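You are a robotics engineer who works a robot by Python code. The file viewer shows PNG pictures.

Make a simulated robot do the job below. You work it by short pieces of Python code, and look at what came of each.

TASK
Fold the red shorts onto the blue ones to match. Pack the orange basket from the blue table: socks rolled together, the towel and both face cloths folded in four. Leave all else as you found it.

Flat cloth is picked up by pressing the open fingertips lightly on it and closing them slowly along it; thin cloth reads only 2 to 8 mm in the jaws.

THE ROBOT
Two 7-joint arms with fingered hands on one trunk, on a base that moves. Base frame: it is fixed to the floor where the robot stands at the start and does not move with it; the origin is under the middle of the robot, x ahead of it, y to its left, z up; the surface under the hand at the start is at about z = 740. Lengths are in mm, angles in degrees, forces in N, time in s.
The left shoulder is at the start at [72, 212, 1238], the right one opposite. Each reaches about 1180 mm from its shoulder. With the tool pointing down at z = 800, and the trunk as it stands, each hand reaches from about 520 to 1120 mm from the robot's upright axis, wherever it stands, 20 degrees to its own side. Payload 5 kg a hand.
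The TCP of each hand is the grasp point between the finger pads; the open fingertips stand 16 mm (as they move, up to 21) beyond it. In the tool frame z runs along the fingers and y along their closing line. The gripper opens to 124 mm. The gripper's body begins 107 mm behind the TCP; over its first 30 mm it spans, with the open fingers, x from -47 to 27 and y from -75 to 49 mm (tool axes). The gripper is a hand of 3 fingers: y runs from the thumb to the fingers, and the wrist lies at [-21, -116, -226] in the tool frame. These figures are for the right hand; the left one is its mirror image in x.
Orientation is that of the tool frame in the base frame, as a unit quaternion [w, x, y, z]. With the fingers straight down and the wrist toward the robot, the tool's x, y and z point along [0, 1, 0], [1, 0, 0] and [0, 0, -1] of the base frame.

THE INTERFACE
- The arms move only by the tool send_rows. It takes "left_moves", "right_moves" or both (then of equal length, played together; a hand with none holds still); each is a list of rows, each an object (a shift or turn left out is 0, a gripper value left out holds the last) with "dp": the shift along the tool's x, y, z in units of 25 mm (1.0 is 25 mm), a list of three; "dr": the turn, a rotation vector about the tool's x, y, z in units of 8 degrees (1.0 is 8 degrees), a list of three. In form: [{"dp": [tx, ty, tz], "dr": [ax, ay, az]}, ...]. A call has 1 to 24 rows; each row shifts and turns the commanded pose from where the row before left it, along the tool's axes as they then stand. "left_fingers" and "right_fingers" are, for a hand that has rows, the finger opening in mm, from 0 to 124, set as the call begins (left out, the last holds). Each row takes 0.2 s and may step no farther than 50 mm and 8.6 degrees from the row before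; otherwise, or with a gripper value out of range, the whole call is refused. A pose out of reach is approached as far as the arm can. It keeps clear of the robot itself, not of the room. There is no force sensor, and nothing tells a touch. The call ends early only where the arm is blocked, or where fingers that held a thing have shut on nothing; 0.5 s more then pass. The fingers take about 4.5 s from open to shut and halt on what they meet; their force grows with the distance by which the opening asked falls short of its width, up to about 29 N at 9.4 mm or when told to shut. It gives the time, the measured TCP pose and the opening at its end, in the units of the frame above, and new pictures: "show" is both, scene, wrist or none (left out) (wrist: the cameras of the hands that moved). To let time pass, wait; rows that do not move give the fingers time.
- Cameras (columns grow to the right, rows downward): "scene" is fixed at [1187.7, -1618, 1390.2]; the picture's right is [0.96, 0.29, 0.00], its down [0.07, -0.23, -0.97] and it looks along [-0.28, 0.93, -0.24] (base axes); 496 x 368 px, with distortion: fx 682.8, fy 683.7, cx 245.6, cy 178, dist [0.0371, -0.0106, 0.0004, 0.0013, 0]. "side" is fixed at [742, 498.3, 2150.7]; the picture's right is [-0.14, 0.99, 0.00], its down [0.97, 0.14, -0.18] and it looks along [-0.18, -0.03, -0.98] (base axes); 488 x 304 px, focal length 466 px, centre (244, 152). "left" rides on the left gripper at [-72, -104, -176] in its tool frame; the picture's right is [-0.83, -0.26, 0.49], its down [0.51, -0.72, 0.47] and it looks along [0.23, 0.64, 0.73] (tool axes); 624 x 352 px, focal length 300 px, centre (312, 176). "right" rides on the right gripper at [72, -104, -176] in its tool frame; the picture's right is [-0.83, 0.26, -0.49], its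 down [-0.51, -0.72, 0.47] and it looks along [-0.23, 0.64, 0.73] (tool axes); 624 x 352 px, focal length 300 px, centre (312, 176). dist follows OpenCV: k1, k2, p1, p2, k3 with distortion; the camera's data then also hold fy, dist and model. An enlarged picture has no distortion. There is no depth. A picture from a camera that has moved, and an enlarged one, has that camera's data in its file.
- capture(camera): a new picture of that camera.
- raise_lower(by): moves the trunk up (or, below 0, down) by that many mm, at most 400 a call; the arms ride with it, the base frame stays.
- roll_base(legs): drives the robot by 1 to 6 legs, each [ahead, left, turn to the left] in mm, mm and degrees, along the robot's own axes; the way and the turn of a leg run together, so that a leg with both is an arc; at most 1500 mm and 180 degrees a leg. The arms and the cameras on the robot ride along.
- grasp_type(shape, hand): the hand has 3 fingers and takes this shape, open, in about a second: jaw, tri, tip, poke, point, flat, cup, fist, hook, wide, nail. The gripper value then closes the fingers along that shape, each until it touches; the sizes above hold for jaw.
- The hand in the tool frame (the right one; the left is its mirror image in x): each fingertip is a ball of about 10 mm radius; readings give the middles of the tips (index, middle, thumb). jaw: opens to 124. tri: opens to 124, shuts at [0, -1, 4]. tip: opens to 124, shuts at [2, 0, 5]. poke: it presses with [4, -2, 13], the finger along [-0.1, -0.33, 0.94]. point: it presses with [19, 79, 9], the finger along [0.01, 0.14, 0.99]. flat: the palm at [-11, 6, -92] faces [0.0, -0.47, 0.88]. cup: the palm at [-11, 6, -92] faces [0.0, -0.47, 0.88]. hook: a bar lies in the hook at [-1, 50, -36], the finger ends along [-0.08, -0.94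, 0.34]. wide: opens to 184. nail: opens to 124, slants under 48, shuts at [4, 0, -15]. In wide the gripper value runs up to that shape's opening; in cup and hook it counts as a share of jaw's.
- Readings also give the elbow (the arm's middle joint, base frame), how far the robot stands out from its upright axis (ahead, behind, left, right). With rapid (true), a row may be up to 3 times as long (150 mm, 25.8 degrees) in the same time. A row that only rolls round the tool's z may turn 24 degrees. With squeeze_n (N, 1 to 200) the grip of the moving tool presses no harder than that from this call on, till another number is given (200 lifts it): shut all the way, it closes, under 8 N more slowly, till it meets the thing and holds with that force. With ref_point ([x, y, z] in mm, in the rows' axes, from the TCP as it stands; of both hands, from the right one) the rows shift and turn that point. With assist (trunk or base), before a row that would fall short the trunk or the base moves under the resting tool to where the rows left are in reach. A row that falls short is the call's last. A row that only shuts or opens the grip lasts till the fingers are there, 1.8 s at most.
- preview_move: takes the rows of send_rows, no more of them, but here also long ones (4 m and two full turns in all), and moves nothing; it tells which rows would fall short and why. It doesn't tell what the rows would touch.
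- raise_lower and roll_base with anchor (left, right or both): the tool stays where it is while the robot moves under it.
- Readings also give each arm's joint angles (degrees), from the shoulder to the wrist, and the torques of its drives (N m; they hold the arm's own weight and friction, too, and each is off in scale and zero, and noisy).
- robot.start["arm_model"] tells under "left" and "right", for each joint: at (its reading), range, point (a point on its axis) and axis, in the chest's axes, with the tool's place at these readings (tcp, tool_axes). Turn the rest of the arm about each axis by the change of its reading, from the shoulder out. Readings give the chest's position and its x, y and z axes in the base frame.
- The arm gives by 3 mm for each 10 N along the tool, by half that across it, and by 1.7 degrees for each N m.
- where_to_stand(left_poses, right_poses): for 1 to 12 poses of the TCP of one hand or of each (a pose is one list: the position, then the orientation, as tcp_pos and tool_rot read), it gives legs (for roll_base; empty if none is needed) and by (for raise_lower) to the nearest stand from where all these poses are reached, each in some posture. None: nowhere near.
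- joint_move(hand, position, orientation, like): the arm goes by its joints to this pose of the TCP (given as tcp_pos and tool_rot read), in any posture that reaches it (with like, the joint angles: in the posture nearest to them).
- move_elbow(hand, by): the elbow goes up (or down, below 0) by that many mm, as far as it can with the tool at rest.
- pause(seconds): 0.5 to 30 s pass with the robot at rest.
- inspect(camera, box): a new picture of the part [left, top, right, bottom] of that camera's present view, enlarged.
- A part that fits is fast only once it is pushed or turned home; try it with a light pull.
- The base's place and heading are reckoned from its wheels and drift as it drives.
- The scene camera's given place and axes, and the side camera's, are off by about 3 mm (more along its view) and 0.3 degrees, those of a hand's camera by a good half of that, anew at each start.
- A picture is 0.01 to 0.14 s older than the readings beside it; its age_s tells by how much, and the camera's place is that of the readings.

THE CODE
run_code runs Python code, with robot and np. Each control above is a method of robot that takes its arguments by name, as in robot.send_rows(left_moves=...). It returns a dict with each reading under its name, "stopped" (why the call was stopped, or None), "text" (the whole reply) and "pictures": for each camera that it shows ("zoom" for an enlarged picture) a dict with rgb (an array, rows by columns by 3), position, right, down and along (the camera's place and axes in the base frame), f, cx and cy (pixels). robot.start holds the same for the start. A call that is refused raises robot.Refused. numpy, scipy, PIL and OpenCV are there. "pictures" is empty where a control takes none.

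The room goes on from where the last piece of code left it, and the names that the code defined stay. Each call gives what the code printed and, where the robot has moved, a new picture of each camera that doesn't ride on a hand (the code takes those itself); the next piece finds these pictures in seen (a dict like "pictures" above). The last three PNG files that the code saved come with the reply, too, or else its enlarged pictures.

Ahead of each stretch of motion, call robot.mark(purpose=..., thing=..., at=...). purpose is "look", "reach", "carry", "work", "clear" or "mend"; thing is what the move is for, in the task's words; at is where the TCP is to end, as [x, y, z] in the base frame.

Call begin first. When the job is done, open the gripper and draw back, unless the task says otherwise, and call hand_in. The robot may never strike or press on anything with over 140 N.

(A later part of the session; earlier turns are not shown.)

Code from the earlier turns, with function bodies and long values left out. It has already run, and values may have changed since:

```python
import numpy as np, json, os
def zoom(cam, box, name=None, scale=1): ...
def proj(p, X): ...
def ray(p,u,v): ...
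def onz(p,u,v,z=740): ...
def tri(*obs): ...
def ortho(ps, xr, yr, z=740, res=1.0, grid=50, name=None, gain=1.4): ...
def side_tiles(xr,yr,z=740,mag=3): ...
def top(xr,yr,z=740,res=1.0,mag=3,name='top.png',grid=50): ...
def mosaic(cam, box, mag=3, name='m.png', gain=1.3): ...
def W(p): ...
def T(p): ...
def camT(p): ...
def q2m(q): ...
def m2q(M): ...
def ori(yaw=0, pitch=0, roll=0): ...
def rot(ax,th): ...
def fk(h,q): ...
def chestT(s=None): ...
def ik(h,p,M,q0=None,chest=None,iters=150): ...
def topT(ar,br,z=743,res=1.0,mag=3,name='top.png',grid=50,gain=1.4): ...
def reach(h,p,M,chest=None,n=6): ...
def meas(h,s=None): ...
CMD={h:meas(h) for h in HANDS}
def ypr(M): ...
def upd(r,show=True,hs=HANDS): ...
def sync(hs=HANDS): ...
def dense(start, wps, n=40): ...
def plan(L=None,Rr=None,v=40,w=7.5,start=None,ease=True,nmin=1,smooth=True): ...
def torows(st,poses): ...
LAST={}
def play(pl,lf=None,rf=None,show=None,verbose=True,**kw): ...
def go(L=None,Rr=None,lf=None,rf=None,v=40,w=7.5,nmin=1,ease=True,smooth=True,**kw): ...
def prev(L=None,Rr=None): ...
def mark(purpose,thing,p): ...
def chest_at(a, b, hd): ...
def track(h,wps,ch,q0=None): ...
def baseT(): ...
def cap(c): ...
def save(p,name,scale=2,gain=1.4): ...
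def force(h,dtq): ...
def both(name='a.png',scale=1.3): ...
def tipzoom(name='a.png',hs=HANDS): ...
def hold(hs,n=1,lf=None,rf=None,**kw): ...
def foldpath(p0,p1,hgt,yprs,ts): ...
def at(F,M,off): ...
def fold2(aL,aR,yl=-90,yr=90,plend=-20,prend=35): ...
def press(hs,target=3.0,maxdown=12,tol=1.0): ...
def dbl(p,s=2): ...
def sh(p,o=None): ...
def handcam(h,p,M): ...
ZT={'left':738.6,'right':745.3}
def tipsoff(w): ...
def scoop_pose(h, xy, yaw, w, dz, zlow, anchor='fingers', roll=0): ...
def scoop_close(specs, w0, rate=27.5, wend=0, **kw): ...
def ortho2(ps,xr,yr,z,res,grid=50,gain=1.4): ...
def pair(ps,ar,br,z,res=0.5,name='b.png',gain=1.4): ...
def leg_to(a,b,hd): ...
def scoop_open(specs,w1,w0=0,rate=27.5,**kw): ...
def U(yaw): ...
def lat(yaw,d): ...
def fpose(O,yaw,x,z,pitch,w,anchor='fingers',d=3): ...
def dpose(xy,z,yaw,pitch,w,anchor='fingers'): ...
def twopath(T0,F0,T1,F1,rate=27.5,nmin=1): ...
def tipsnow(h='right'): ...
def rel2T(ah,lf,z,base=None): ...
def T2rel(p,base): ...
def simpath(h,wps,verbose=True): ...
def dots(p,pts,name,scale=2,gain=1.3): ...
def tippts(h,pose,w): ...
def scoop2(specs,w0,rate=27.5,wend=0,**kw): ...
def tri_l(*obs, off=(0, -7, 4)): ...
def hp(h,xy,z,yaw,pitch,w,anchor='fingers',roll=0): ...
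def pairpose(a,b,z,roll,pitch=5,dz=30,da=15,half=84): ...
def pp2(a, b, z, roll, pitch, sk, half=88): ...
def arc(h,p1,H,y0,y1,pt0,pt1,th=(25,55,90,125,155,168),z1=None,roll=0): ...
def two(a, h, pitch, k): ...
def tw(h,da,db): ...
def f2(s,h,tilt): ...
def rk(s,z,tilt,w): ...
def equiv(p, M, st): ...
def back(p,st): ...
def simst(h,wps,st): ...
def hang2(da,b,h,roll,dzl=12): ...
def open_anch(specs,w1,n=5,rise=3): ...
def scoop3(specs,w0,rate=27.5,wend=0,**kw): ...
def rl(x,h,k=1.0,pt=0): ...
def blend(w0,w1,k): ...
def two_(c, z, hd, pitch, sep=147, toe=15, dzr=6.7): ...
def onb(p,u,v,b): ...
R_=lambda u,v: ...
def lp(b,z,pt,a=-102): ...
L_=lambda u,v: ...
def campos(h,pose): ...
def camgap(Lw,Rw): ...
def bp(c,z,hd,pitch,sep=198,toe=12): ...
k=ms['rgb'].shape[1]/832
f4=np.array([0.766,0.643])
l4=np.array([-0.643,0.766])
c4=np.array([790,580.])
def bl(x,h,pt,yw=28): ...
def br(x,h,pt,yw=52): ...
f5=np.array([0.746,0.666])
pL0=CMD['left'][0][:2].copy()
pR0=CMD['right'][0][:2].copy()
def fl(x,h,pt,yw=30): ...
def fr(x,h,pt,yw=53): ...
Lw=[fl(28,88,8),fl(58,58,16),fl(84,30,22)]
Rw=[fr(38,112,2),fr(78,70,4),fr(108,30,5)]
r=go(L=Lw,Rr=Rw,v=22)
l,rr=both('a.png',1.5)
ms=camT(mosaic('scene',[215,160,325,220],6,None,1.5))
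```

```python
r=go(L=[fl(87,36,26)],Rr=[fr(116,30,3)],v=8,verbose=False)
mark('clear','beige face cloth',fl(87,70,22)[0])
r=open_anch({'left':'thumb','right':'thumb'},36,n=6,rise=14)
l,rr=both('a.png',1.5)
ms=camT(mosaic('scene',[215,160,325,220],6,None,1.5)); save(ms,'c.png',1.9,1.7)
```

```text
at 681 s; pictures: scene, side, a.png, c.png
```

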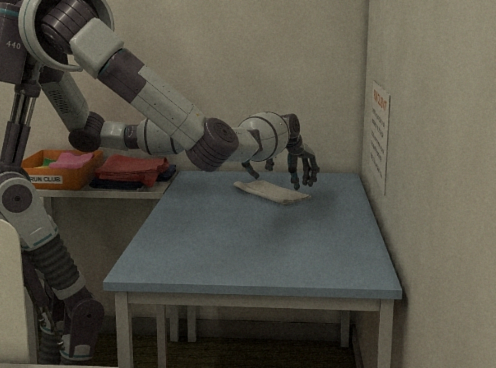

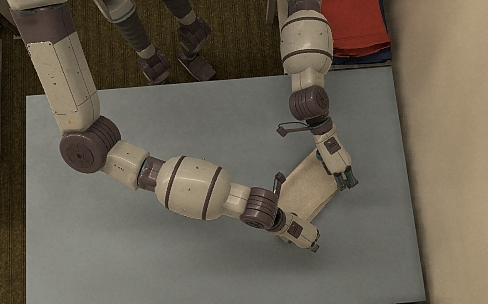

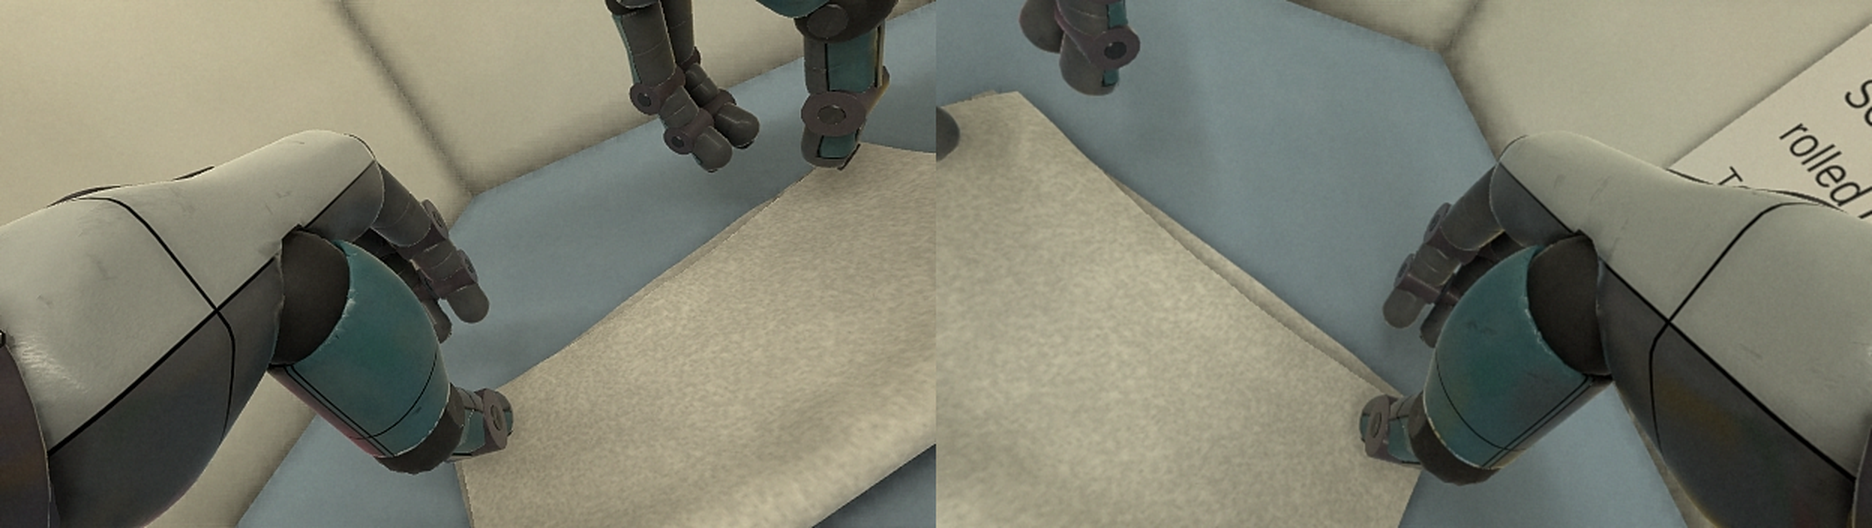

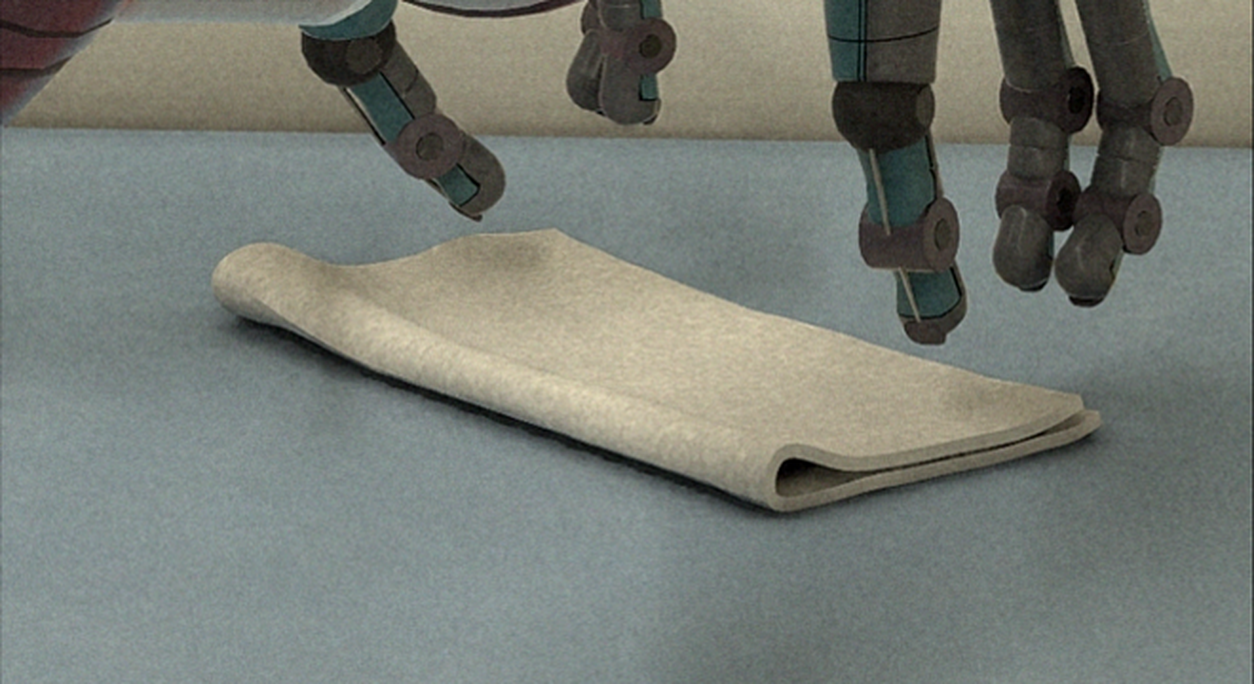

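```python
xyL=np.array([660,588.])
preL=scoop_pose('left',xyL,-48,52,5,ZT['left']+50,'fingers')
pL,pR=CMD['left'][0],CMD['right'][0]
Lw=[((pL[0]-4,pL[1],pL[2]+22),ori(22,20)),((650,612,822),ori(-12,10)),preL]
Rw=[((pR[0]+4,pR[1]-22,pR[2]+45),ori(55,3)),((770,350,915),ori(60,3)),((680,250,960),ori(66,3))]
print('gap',camgap(Lw,Rw)); r=prev(Lw,Rw)
if 'short' not in r['text']:
    mark('reach','beige face cloth',preL[0]-[0,0,53])
    r=go(L=Lw,Rr=Rw,lf=52,v=36)
    l,rr=both('a.png',1.5)
    pair([l],[540,760],[520,720],[ZT['left']+8],0.28,'c.png')
    ps,raw=topT((540,900),(330,690),z=750,res=0.4,mag=5,name='b.png')
    print(tippts('left',preL,52).round())
for st in ((60,50,89),(60,10,89),(60,-20,89)):
    print(st); o,E=simst('left',[((-62,640,1130),ori(90,15)),((-62,640,1000),ori(90,15)),((-62,560,935),ori(90,8)),((-62,512,877),ori(90,0)),((-62,612,785),ori(90,5))],st); print(max(x[3][3] for x in o))
print(LAST['r']['text'][:1500])
```

```text
gap 147
every row is in reach
left fingertips at the last pose, as now bent (base frame): [[500.0, 717.0, 803.0], [514.0, 738.0, 803.0], [459.0, 757.0, 799.0]]
right fingertips at the last pose, as now bent (base frame): [[604.0, 425.0, 957.0], [627.0, 421.0, 957.0], [601.0, 368.0, 956.0]]
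L p=[636.9 613.  806.2] ypr=[-48.    5.4   0.2] err=[ 0.9 -1.6  0.8] w=51.1 tips=[[-9.2, 34.9, 5.3], [15.5, 36.2, 5.4], [0.4, -36.4, 3.8]] elb=[ 134.  658. 1115.]
R p=[679.8 249.7 960.9] ypr=[65.9  3.1  0.1] err=[-0.2 -0.3  0.9] w=37.2 tips=[[8.0, 27.4, 4.4], [-15.8, 27.9, 4.8], [0.2, -29.1, 3.2]] elb=[ 572. -310. 1134.]
t 683.8 stopped: None
[[654. 582. 804.]
 [672. 599. 804.]
 [612. 642. 799.]]
(60, 50, 89)
left maxerr 0 end elbow [-491.  336. 1100.] q [ 60.  49. -85. 121.   7. -72.  85.]
140.11825995012072
(60, 10, 89)
left maxerr 0 end elbow [-481.  311. 1102.] q [ 62.  48. -84. 116.  10. -70.  83.]
135.59059824669708
(60, -20, 89)
left maxerr 0 end elbow [-473.  292. 1103.] q [ 64.  46. -83. 112.  12. -68.  81.]
132.03168716730679
time_s: 683.8
left_tcp_pos: [482.7, 740.6, 806.2]
left_tool_rot: [0.041, 0.886, 0.461, 0.023]
left_gripper_width: 51.1
left_shape: jaw
left_fingertips: [[-9.2, 34.9, 5.3], [15.5, 36.2, 5.4], [0.4, -36.4, 3.8]]
left_joint angles: [73.6, 28.1, -71.1, 62.9, 103.3, -57.9, -68.4]
left_joint torques: [48.37, 4.66, 15.89, 6.96, 1.3, 0.4, 0.21]
left_elbow: [-17.1, 671.0, 1115.1]
right_tcp_pos: [606.2, 396.2, 960.9]
right_tool_rot: [0.002, 0.097, 0.995, 0.027]
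right_gripper_width: 37.2
right_shape: jaw
right_fingertips: [[8.0, 27.4, 4.4], [-15.8, 27.9, 4.8], [0.2, -29.1, 3.2]]
right_joint angles: [41.5, 62.3, -36.0, 123.9, 51.8, -59.9, 21.3]
right_joint torques: [20.51, 17.65, 22.51, 5.8, -0.15, 1.61, 0.36]
right_elbow: [627.1, -173.1, 1134.1]
left joints allow a turn about the tool's z of: [80.0, -230.0]
right joints allow a turn about the tool's z of: [80.0, -200.0]
trunk travel left (down, up): [-522.0, 41.0]
robot x, y, heading: [40.1, 90.3, 50.8]
stands out: [860.0, 260.0, 500.0, 720.0]
chest position: [47.5, 106.2, 1344.1]
chest axes: [[0.6095, 0.7449, -0.2714], [-0.774, 0.6332, 0.0], [0.1719, 0.21, 0.9625]]
at 684 s; pictures: scene, side, a.png, c.png, b.png
```

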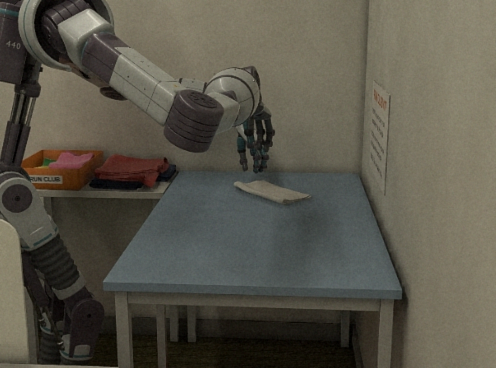

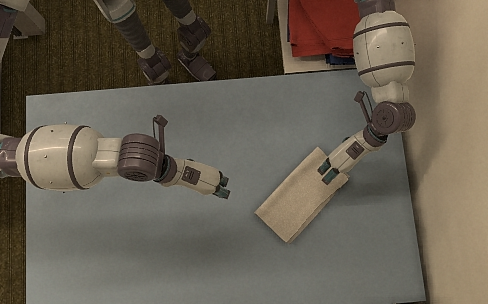

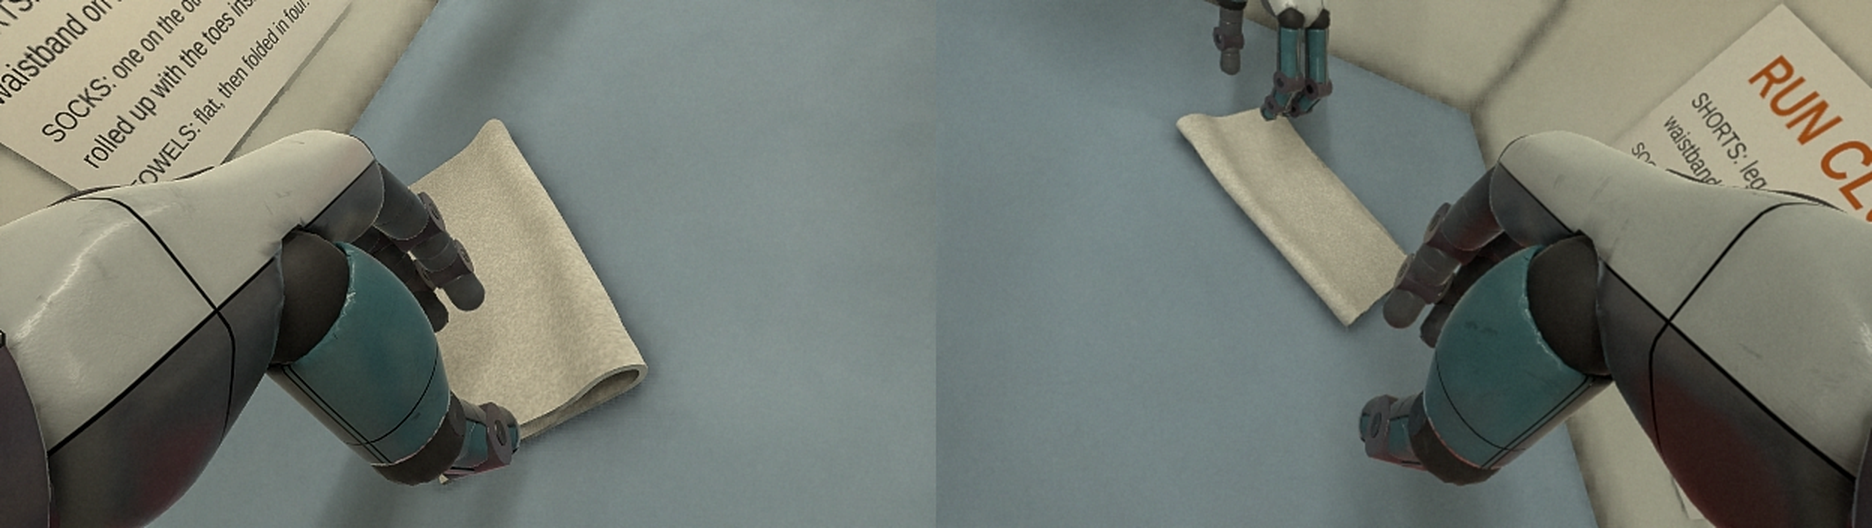

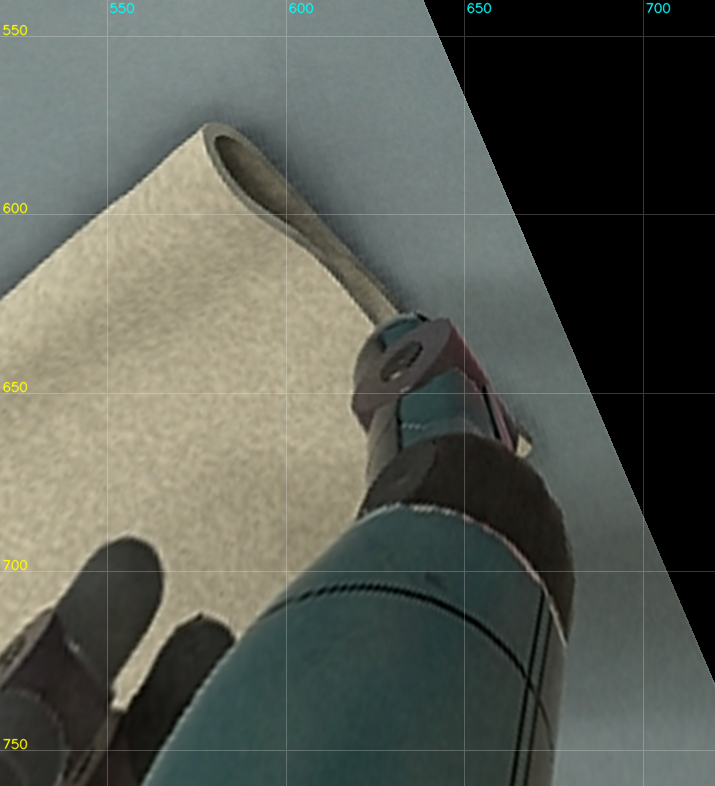

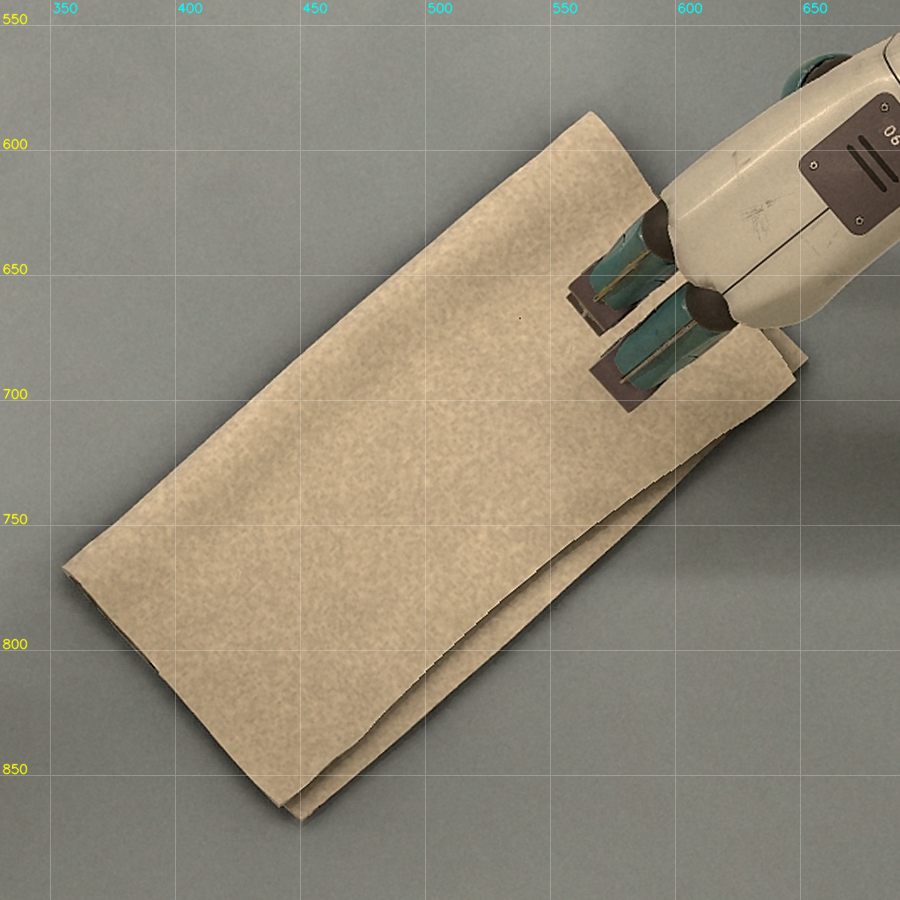

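```python
xyL=np.array([658.5,589.])
g=scoop_pose('left',xyL,-46.5,52,5,ZT['left']-3,'fingers')
r=go(L=[(g[0]+[0,0,20],g[1]),g],v=18)
e=meas('left')[0][2]-CMD['left'][0][2]; dzc=0 if e>2.2 else -(2.8-e)
r=scoop2({'left':dict(xy=xyL,yaw=-46.5,dz=5,dz1=2,zlow=ZT['left']-3+dzc,zlow1=ZT['left']-1.5+dzc)},51,verbose=False)
r=hold(['left'],1,lf=0)
p0=meas('left')[0][:2].copy(); u3=np.array([0.68,-0.733])
mark('carry','beige face cloth',(-62,612,785))
r=go(L=[((*(p0+12*u3),ZT['left']+75),ori(-46.5,8))],v=20)
l,rr=both('a.png',1.5)
zl=camT(zoom('left',[230,200,430,345])); save(zl,'b.png',1.6,1.5)
```

```text
L p=[634.4 613.4 755.4] ypr=[-46.7   5.2   0.1] err=[ 0.6 -1.6  3. ] w=51.5 tips=[[-9.2, 34.9, 5.3], [15.5, 36.2, 5.4], [-0.1, -37.1, 3.7]] elb=[ 141.  639. 1092.]
t 685.1 stopped: None
L p=[652.3 595.2 755.6] ypr=[-46.6   9.8  -0. ] err=[ 0.8 -1.2  3.2] w=0.0 tips=[[-6.0, 9.1, 4.7], [15.1, 7.5, 6.6], [1.0, -15.3, 3.8]] elb=[ 148.  629. 1082.]
t 688.0 stopped: None
L p=[661.  584.9 814. ] ypr=[-46.4   8.   -0.1] err=[ 0.5 -1.5  0.4] w=0.0 tips=[[-10.3, 8.1, 6.4], [15.9, 7.2, 4.9], [-0.1, -14.8, 4.4]] elb=[ 146.  649. 1110.]
t 689.4 stopped: None
at 689 s; pictures: scene, side, a.png, b.png
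```

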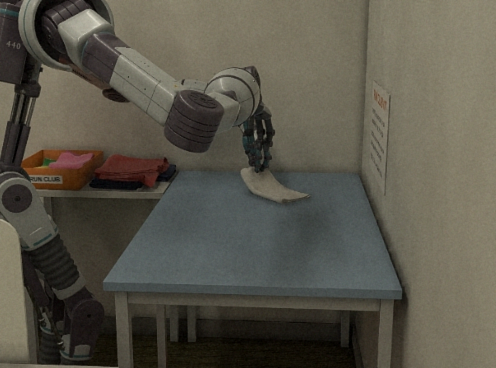

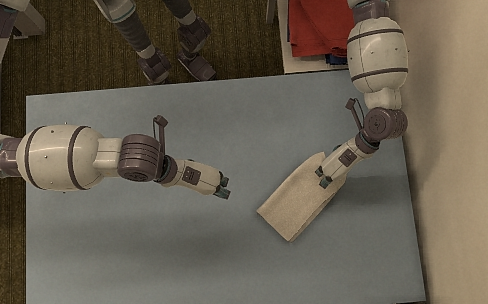

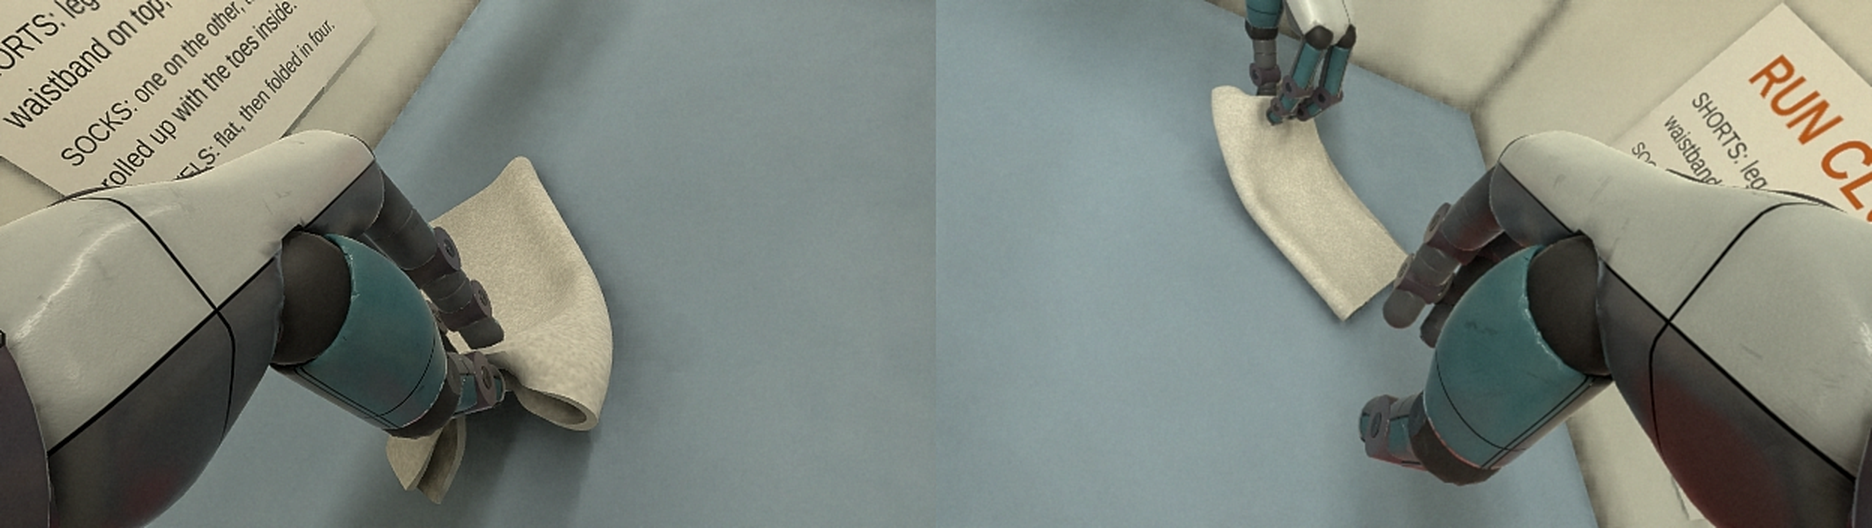

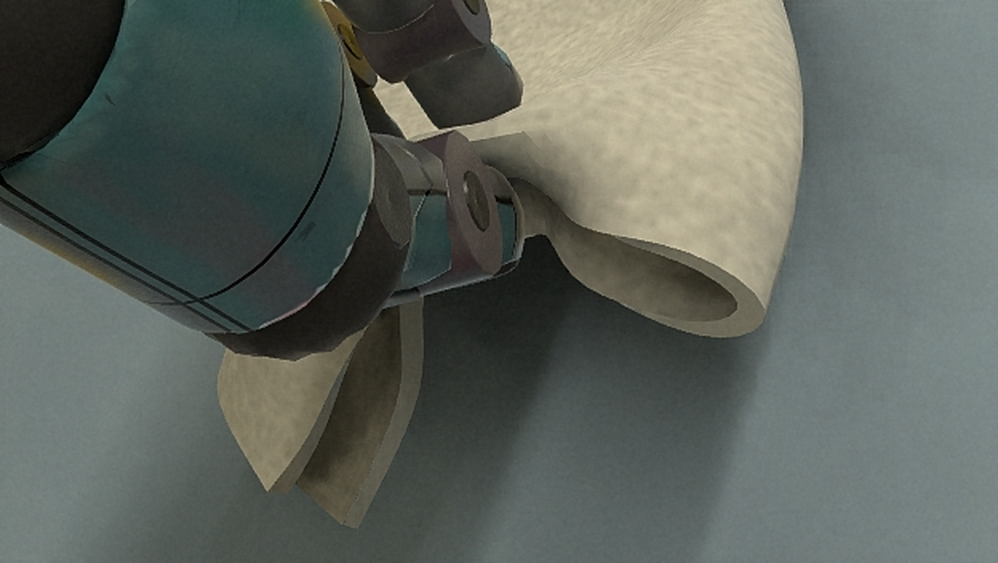

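```python
Lw=[((*(p0+45*u3),ZT['left']+160),ori(-45,10)),((*(p0+92*u3),ZT['left']+235),ori(-40,12)),((*(p0+100*u3),ZT['left']+300),ori(-28,14)),((620,525,1110),ori(6,15)),((490,565,1135),ori(37,15))]
r=prev(Lw); o=simpath('left',Lw)
if 'short' not in r['text']:
    r=go(L=Lw,v=26,w=5)
    ms=camT(mosaic('scene',[150,60,290,200],4,None,1.5)); save(ms,'b.png',1.3,1.8)
    l=cap('left'); save(l,'a.png',1.5)
```

```text
every row is in reach
left fingertips at the last pose, as now bent (base frame): [[365.0, 660.0, 1132.0], [344.0, 676.0, 1132.0], [343.0, 650.0, 1128.0]]
left maxerr 0 elbow max b 740 min z 1117 end elbow [  -7.  740. 1240.] q [ 86.  51. -70. 132.  33. -88.  74.]
L p=[ 490.7  563.6 1135.9] ypr=[37.1 15.4  0.1] err=[ 0.7 -1.4  0.9] w=0.0 tips=[[-10.8, 4.7, 4.7], [14.2, 9.3, 5.4], [4.5, -15.0, 3.9]] elb=[  -5.  739. 1234.]
t 694.8 stopped: None
at 698 s; pictures: scene, side, b.png, a.png
```

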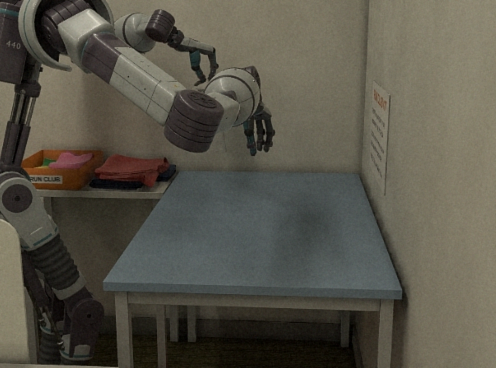

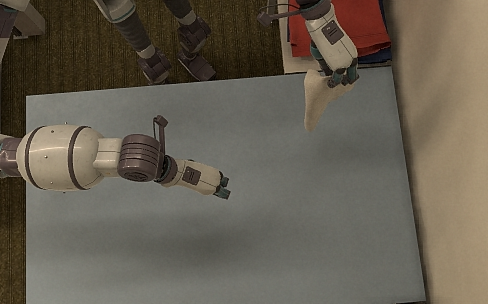

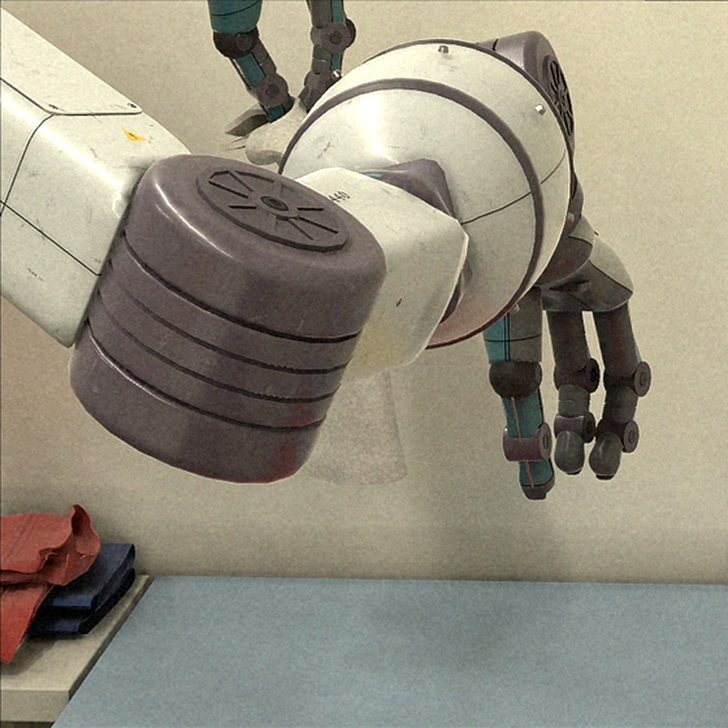

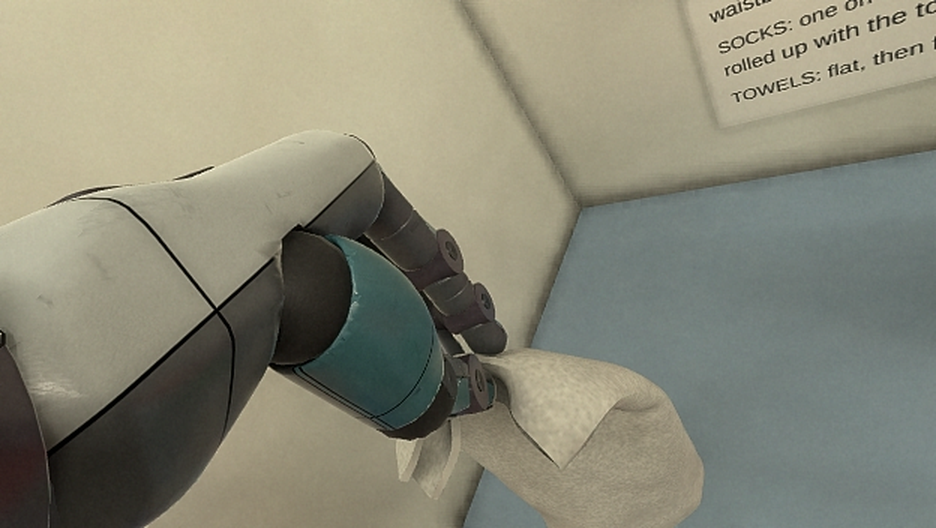

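```python
r=robot.roll_base(legs=[leg_to(60,10,89)]); upd(r); sync(); print(baseT())
Lw=[((-62,630,1120),ori(90,15)),((-74,620,1085),ori(90,14))]
pR=CMD['right'][0]
Rw=[((250,590,965),ori(128,4)),((215,600,965),ori(138,5))]
print('gap',camgap(Lw,Rw)); r=prev(Lw,Rw)
if 'short' not in r['text']:
    r=go(L=Lw,Rr=Rw,v=18,w=5)
    robot.pause(seconds=0.6)
    l,rr=both('a.png',1.5)
    ms=camT(mosaic('scene',[20,70,150,200],4,None,1.5)); save(ms,'c.png',1.5,1.7)
```

```text
L p=[ -55.   651.7 1135.3] ypr=[89.1 15.3  0.2] err=[-545.    86.7    0.3] w=0.0 tips=[[-9.6, 2.6, 3.8], [17.4, 8.6, 6.2], [6.8, -14.3, 4.6]] elb=[-498.  369. 1234.]
R p=[308.4 608.2 960.7] ypr=[117.9   3.1   0.1] err=[-371.6  358.2    0.7] w=37.2 tips=[[8.0, 27.4, 4.4], [-15.8, 27.9, 4.8], [0.2, -29.1, 3.2]] elb=[ 682.  178. 1134.]
t 701.1 stopped: None
[58.  11.7 89.7]
gap 276
every row is in reach
left fingertips at the last pose, as now bent (base frame): [[-203.0, 594.0, 1082.0], [-231.0, 593.0, 1082.0], [-215.0, 574.0, 1078.0]]
right fingertips at the last pose, as now bent (base frame): [[47.0, 639.0, 962.0], [58.0, 660.0, 962.0], [100.0, 619.0, 960.0]]
L p=[ -74.1  619.6 1084.9] ypr=[90.1 14.1  0.1] err=[-0.1 -0.4 -0.1] w=0.0 tips=[[-9.6, 2.6, 3.8], [17.4, 8.6, 6.2], [6.8, -14.3, 4.6]] elb=[-519.  336. 1216.]
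R p=[215.5 599.3 965.3] ypr=[138.    4.8  -0. ] err=[ 0.5 -0.7  0.3] w=37.2 tips=[[8.0, 27.4, 4.4], [-15.8, 27.9, 4.8], [0.2, -29.1, 3.2]] elb=[ 647.  226. 1104.]
t 704.0 stopped: None
at 707 s; pictures: scene, side, a.png, c.png
```

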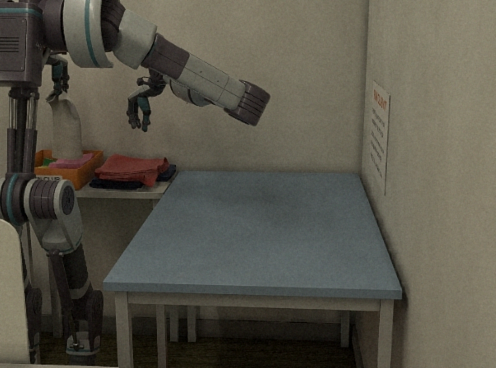

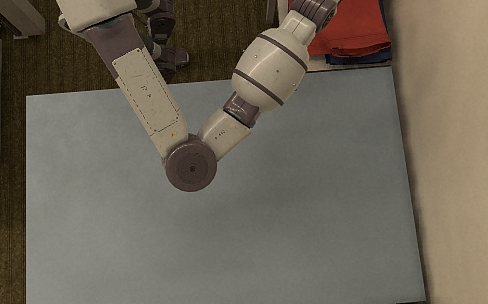

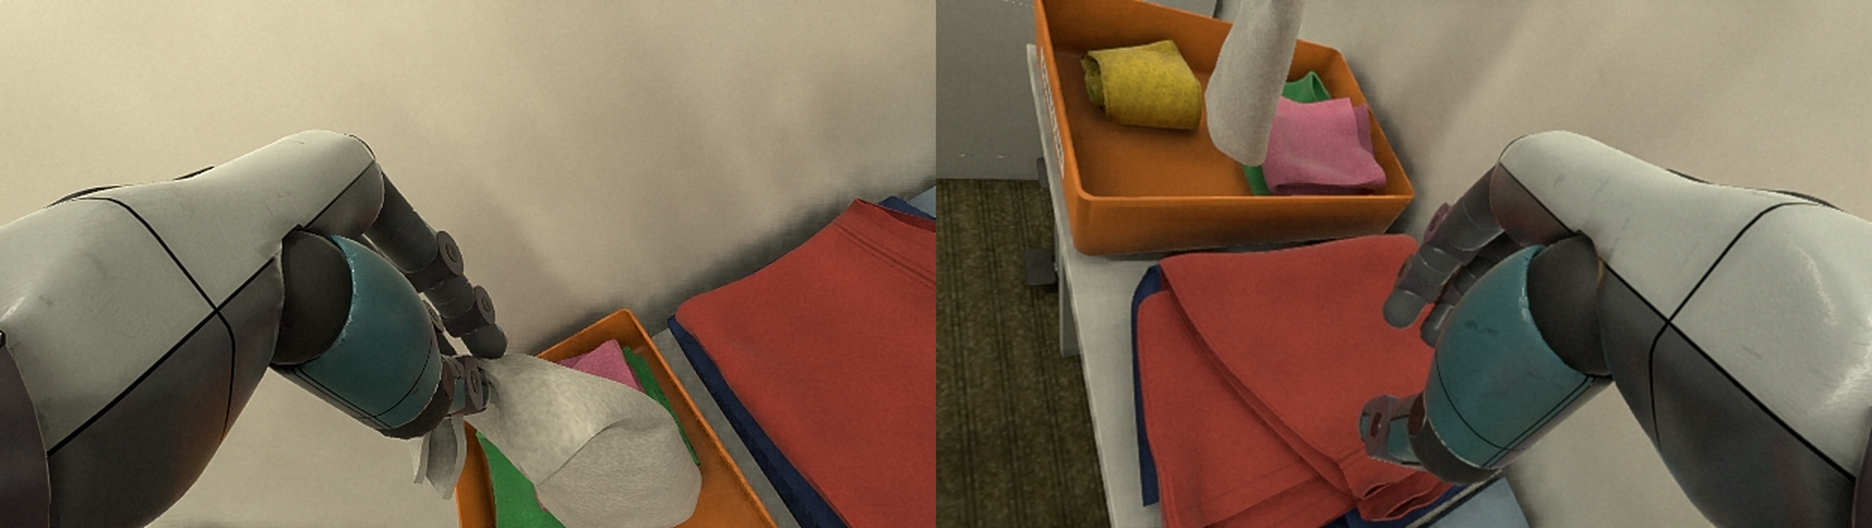

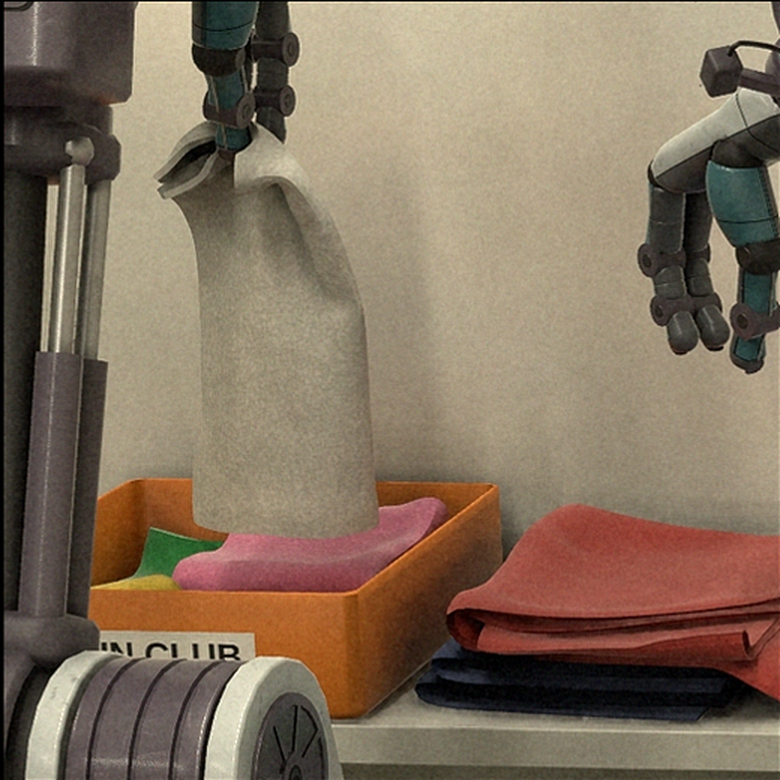

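```python
k=ms['rgb'].shape[1]/780
R_=lambda u,v:(rr,(u-936)/1.5,v/1.5); L_=lambda u,v:(l,u/1.5,v/1.5)
print('rim FR',tri(L_(626,310),R_(1413,196)), onz(*L_(626,310),817), onz(*R_(1413,196),823.3))
print('rim NR',onz(*R_(1084,197),823.3), tri((ms,352*k,593*k),R_(1084,197)))
print('left rim',onz(*L_(458,500),817),'right rim',onz(*L_(770,520),817))
print('end right',tri((ms,378*k,528*k),R_(1254,166)))
for nm,(u,v) in dict(el=(194,523),er=(378,528),em=(285,538),th=(225,155),nr=(352,593)).items(): print(nm,[onb(ms,u*k,v*k,b).round() for b in (505,600,620,640)])
pair([rr],[-280,40],[480,860],[765],0.4,'b.png')
zr=camT(zoom('right',[70,0,290,150])); save(zr,'a.png',1.8,1.5)
```

```text
rim FR (array([  0.3, 819.9, 824.3]), [2.3750715695440388, 2.375071569543783]) [  1.  829.2 817. ] [  0.1 817.6 823.3]
rim NR [  7.8 500.7 823.3] (array([ 23.8, 500.3, 829.6]), [8.5616537237627, 8.56165372376272])
left rim [-247.7  710.1  817. ] right rim [  8.6 596.9 817. ]
end right (array([  2.2, 621.5, 844.2]), [10.611789394581123, 10.611789394581189])
el [array([-65., 505., 865.]), array([-100.,  600.,  844.]), array([-107.,  620.,  839.]), array([-114.,  640.,  835.])]
er [array([ 47., 505., 864.]), array([ 17., 600., 842.]), array([ 11., 620., 838.]), array([  5., 640., 833.])]
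em [array([-10., 505., 857.]), array([-42., 600., 835.]), array([-49., 620., 831.]), array([-56., 640., 826.])]
th [array([ -31.,  505., 1086.]), array([ -64.,  600., 1074.]), array([ -71.,  620., 1071.]), array([ -78.,  640., 1069.])]
nr [array([ 29., 505., 823.]), array([ -2., 600., 801.]), array([ -8., 620., 796.]), array([-15., 640., 791.])]
at 707 s; pictures: b.png, a.png
```

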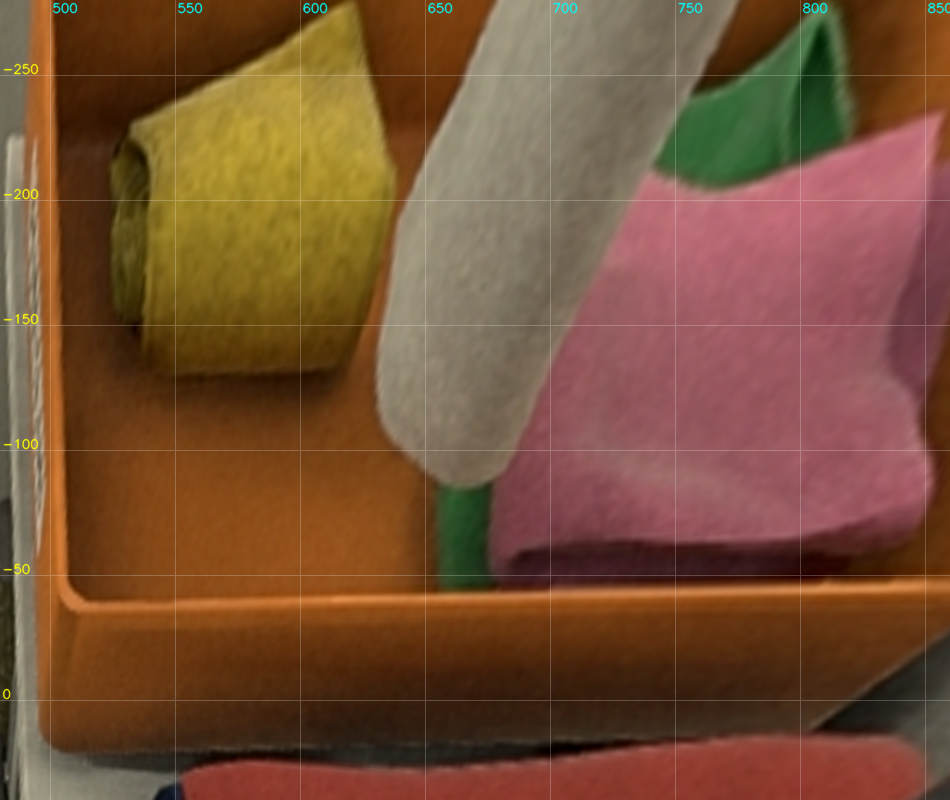

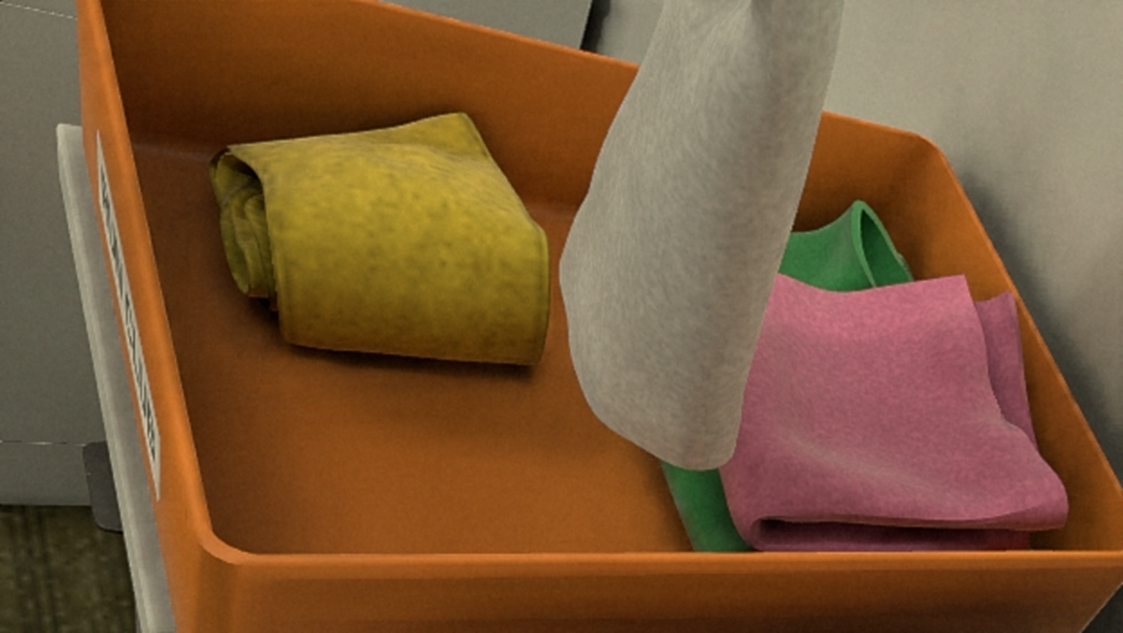

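```python
def lp(b,z,pt,a=-69): return ((a,b,z),ori(90,pt))
A=[lp(630,1045,15,-72),lp(640,1014,17,-71),lp(664,1007,22,-70),lp(666,996,23)]
B=[lp(648,985,21),lp(616,963,17),lp(570,923,10),lp(526,880,2)]
r=prev(A+B)
if 'short' not in r['text']:
    r=go(L=A,v=12)
    zr=camT(zoom('right',[70,0,290,150])); save(zr,'b.png',1.5,1.5)
    mark('work','beige face cloth',(-69,612,785))
    r=go(L=B,v=16)
    l,rr=both('a.png',1.5)
    zr=camT(zoom('right',[70,0,290,150])); save(zr,'c.png',1.5,1.5)
```

```text
every row is in reach
left fingertips at the last pose, as now bent (base frame): [[-176.0, 502.0, 877.0], [-204.0, 503.0, 874.0], [-189.0, 483.0, 876.0]]
L p=[-68.1 666.1 995.7] ypr=[89.9 23.1  0.1] err=[ 0.9  0.1 -0.3] w=0.0 tips=[[-9.6, 2.6, 3.8], [17.8, 10.0, 7.1], [6.3, -13.2, 4.2]] elb=[-508.  324. 1164.]
t 709.4 stopped: None
L p=[-69.  525.9 880. ] ypr=[90.   2.1 -0.2] err=[ 0.  -0.1  0. ] w=0.0 tips=[[-7.9, 3.6, 3.9], [17.8, 8.8, 4.9], [8.7, -14.4, 4.4]] elb=[-518.  289. 1136.]
t 712.9 stopped: None
at 714 s; pictures: scene, side, b.png, a.png, c.png
```

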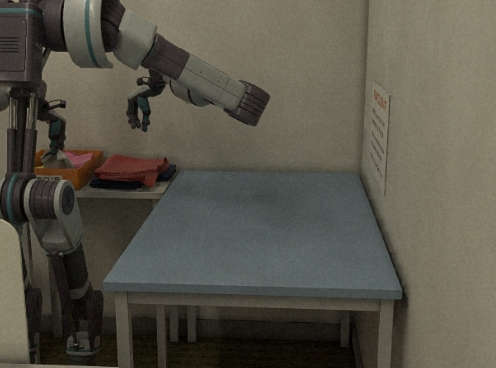

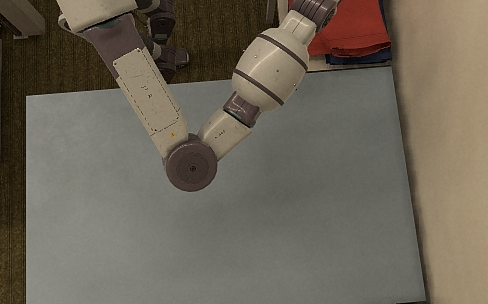

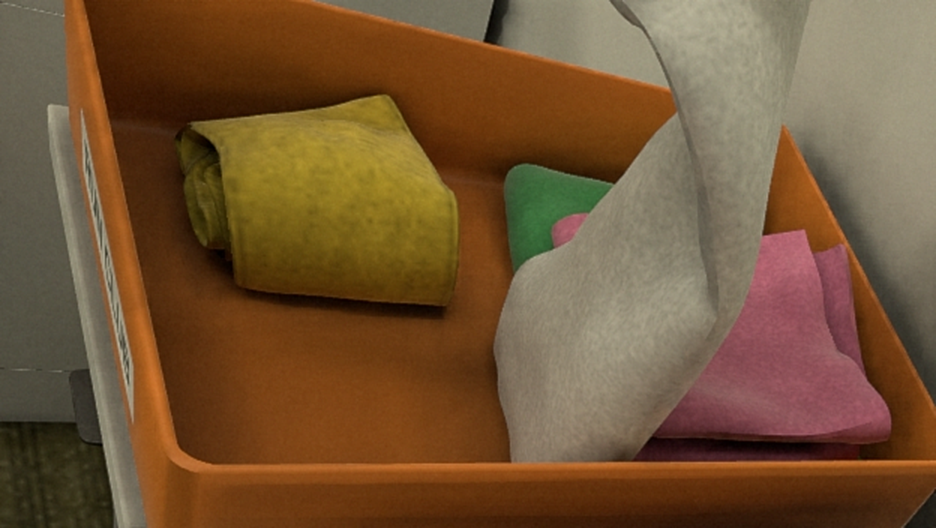

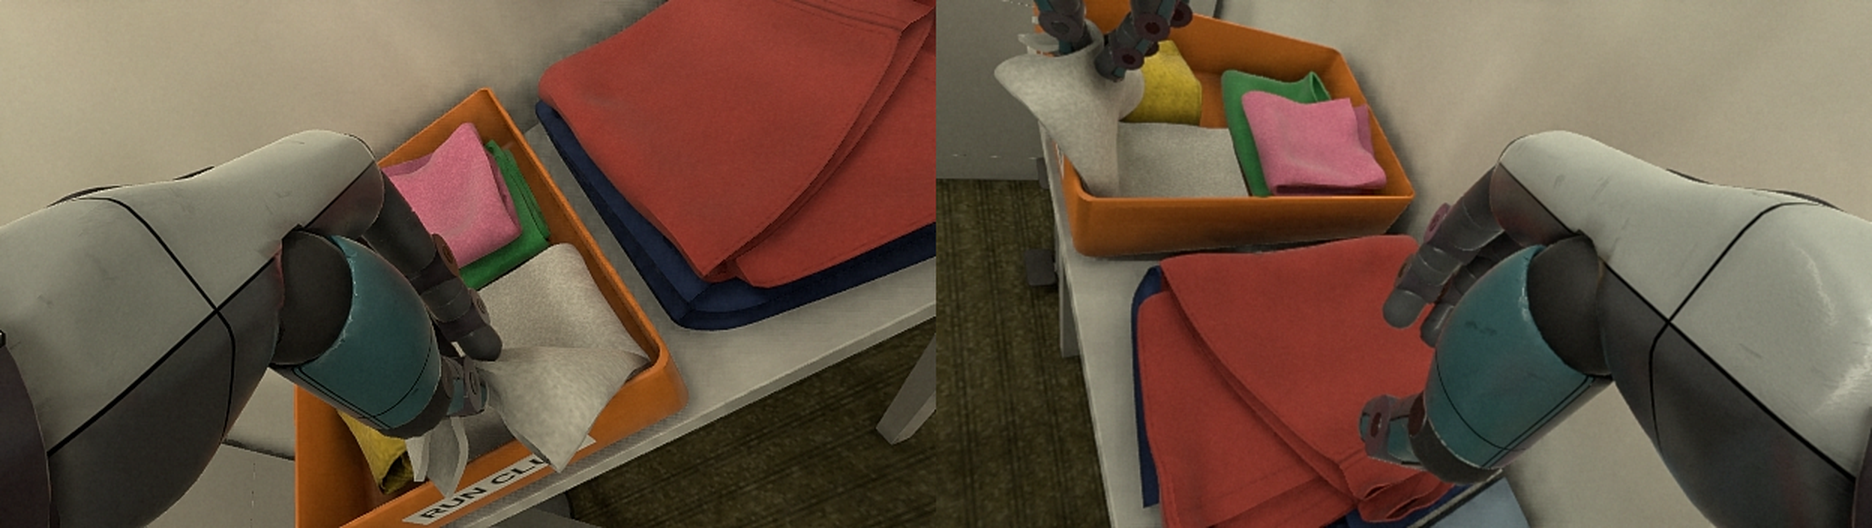

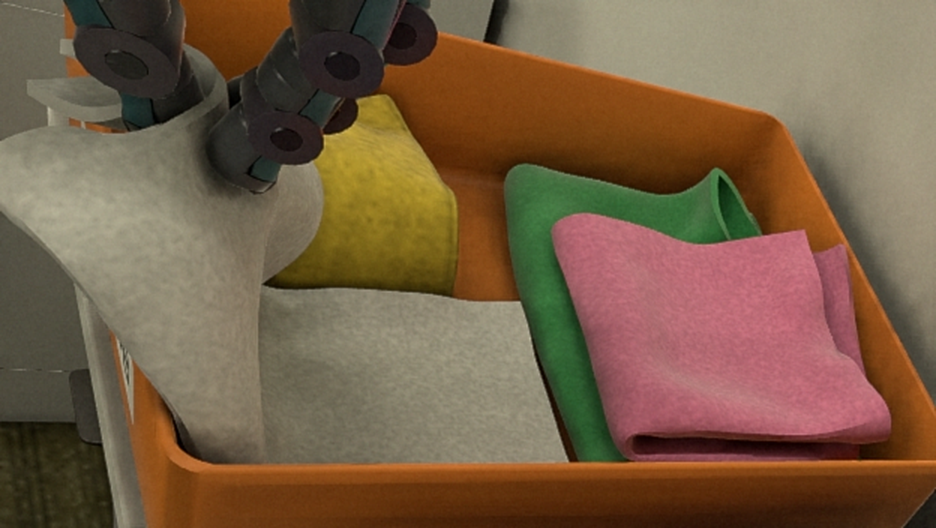

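```python
pair([l,rr],[-200,40],[480,700],[752,759],0.33,'b.png')
ms=camT(mosaic('scene',[20,115,120,195],6,None,1.5)); save(ms,'c.png',1.8,1.7)
zl=camT(zoom('left',[200,140,480,352])); save(zl,'a.png',1.8,1.5)
```

```text
at 714 s; pictures: b.png, c.png, a.png
```

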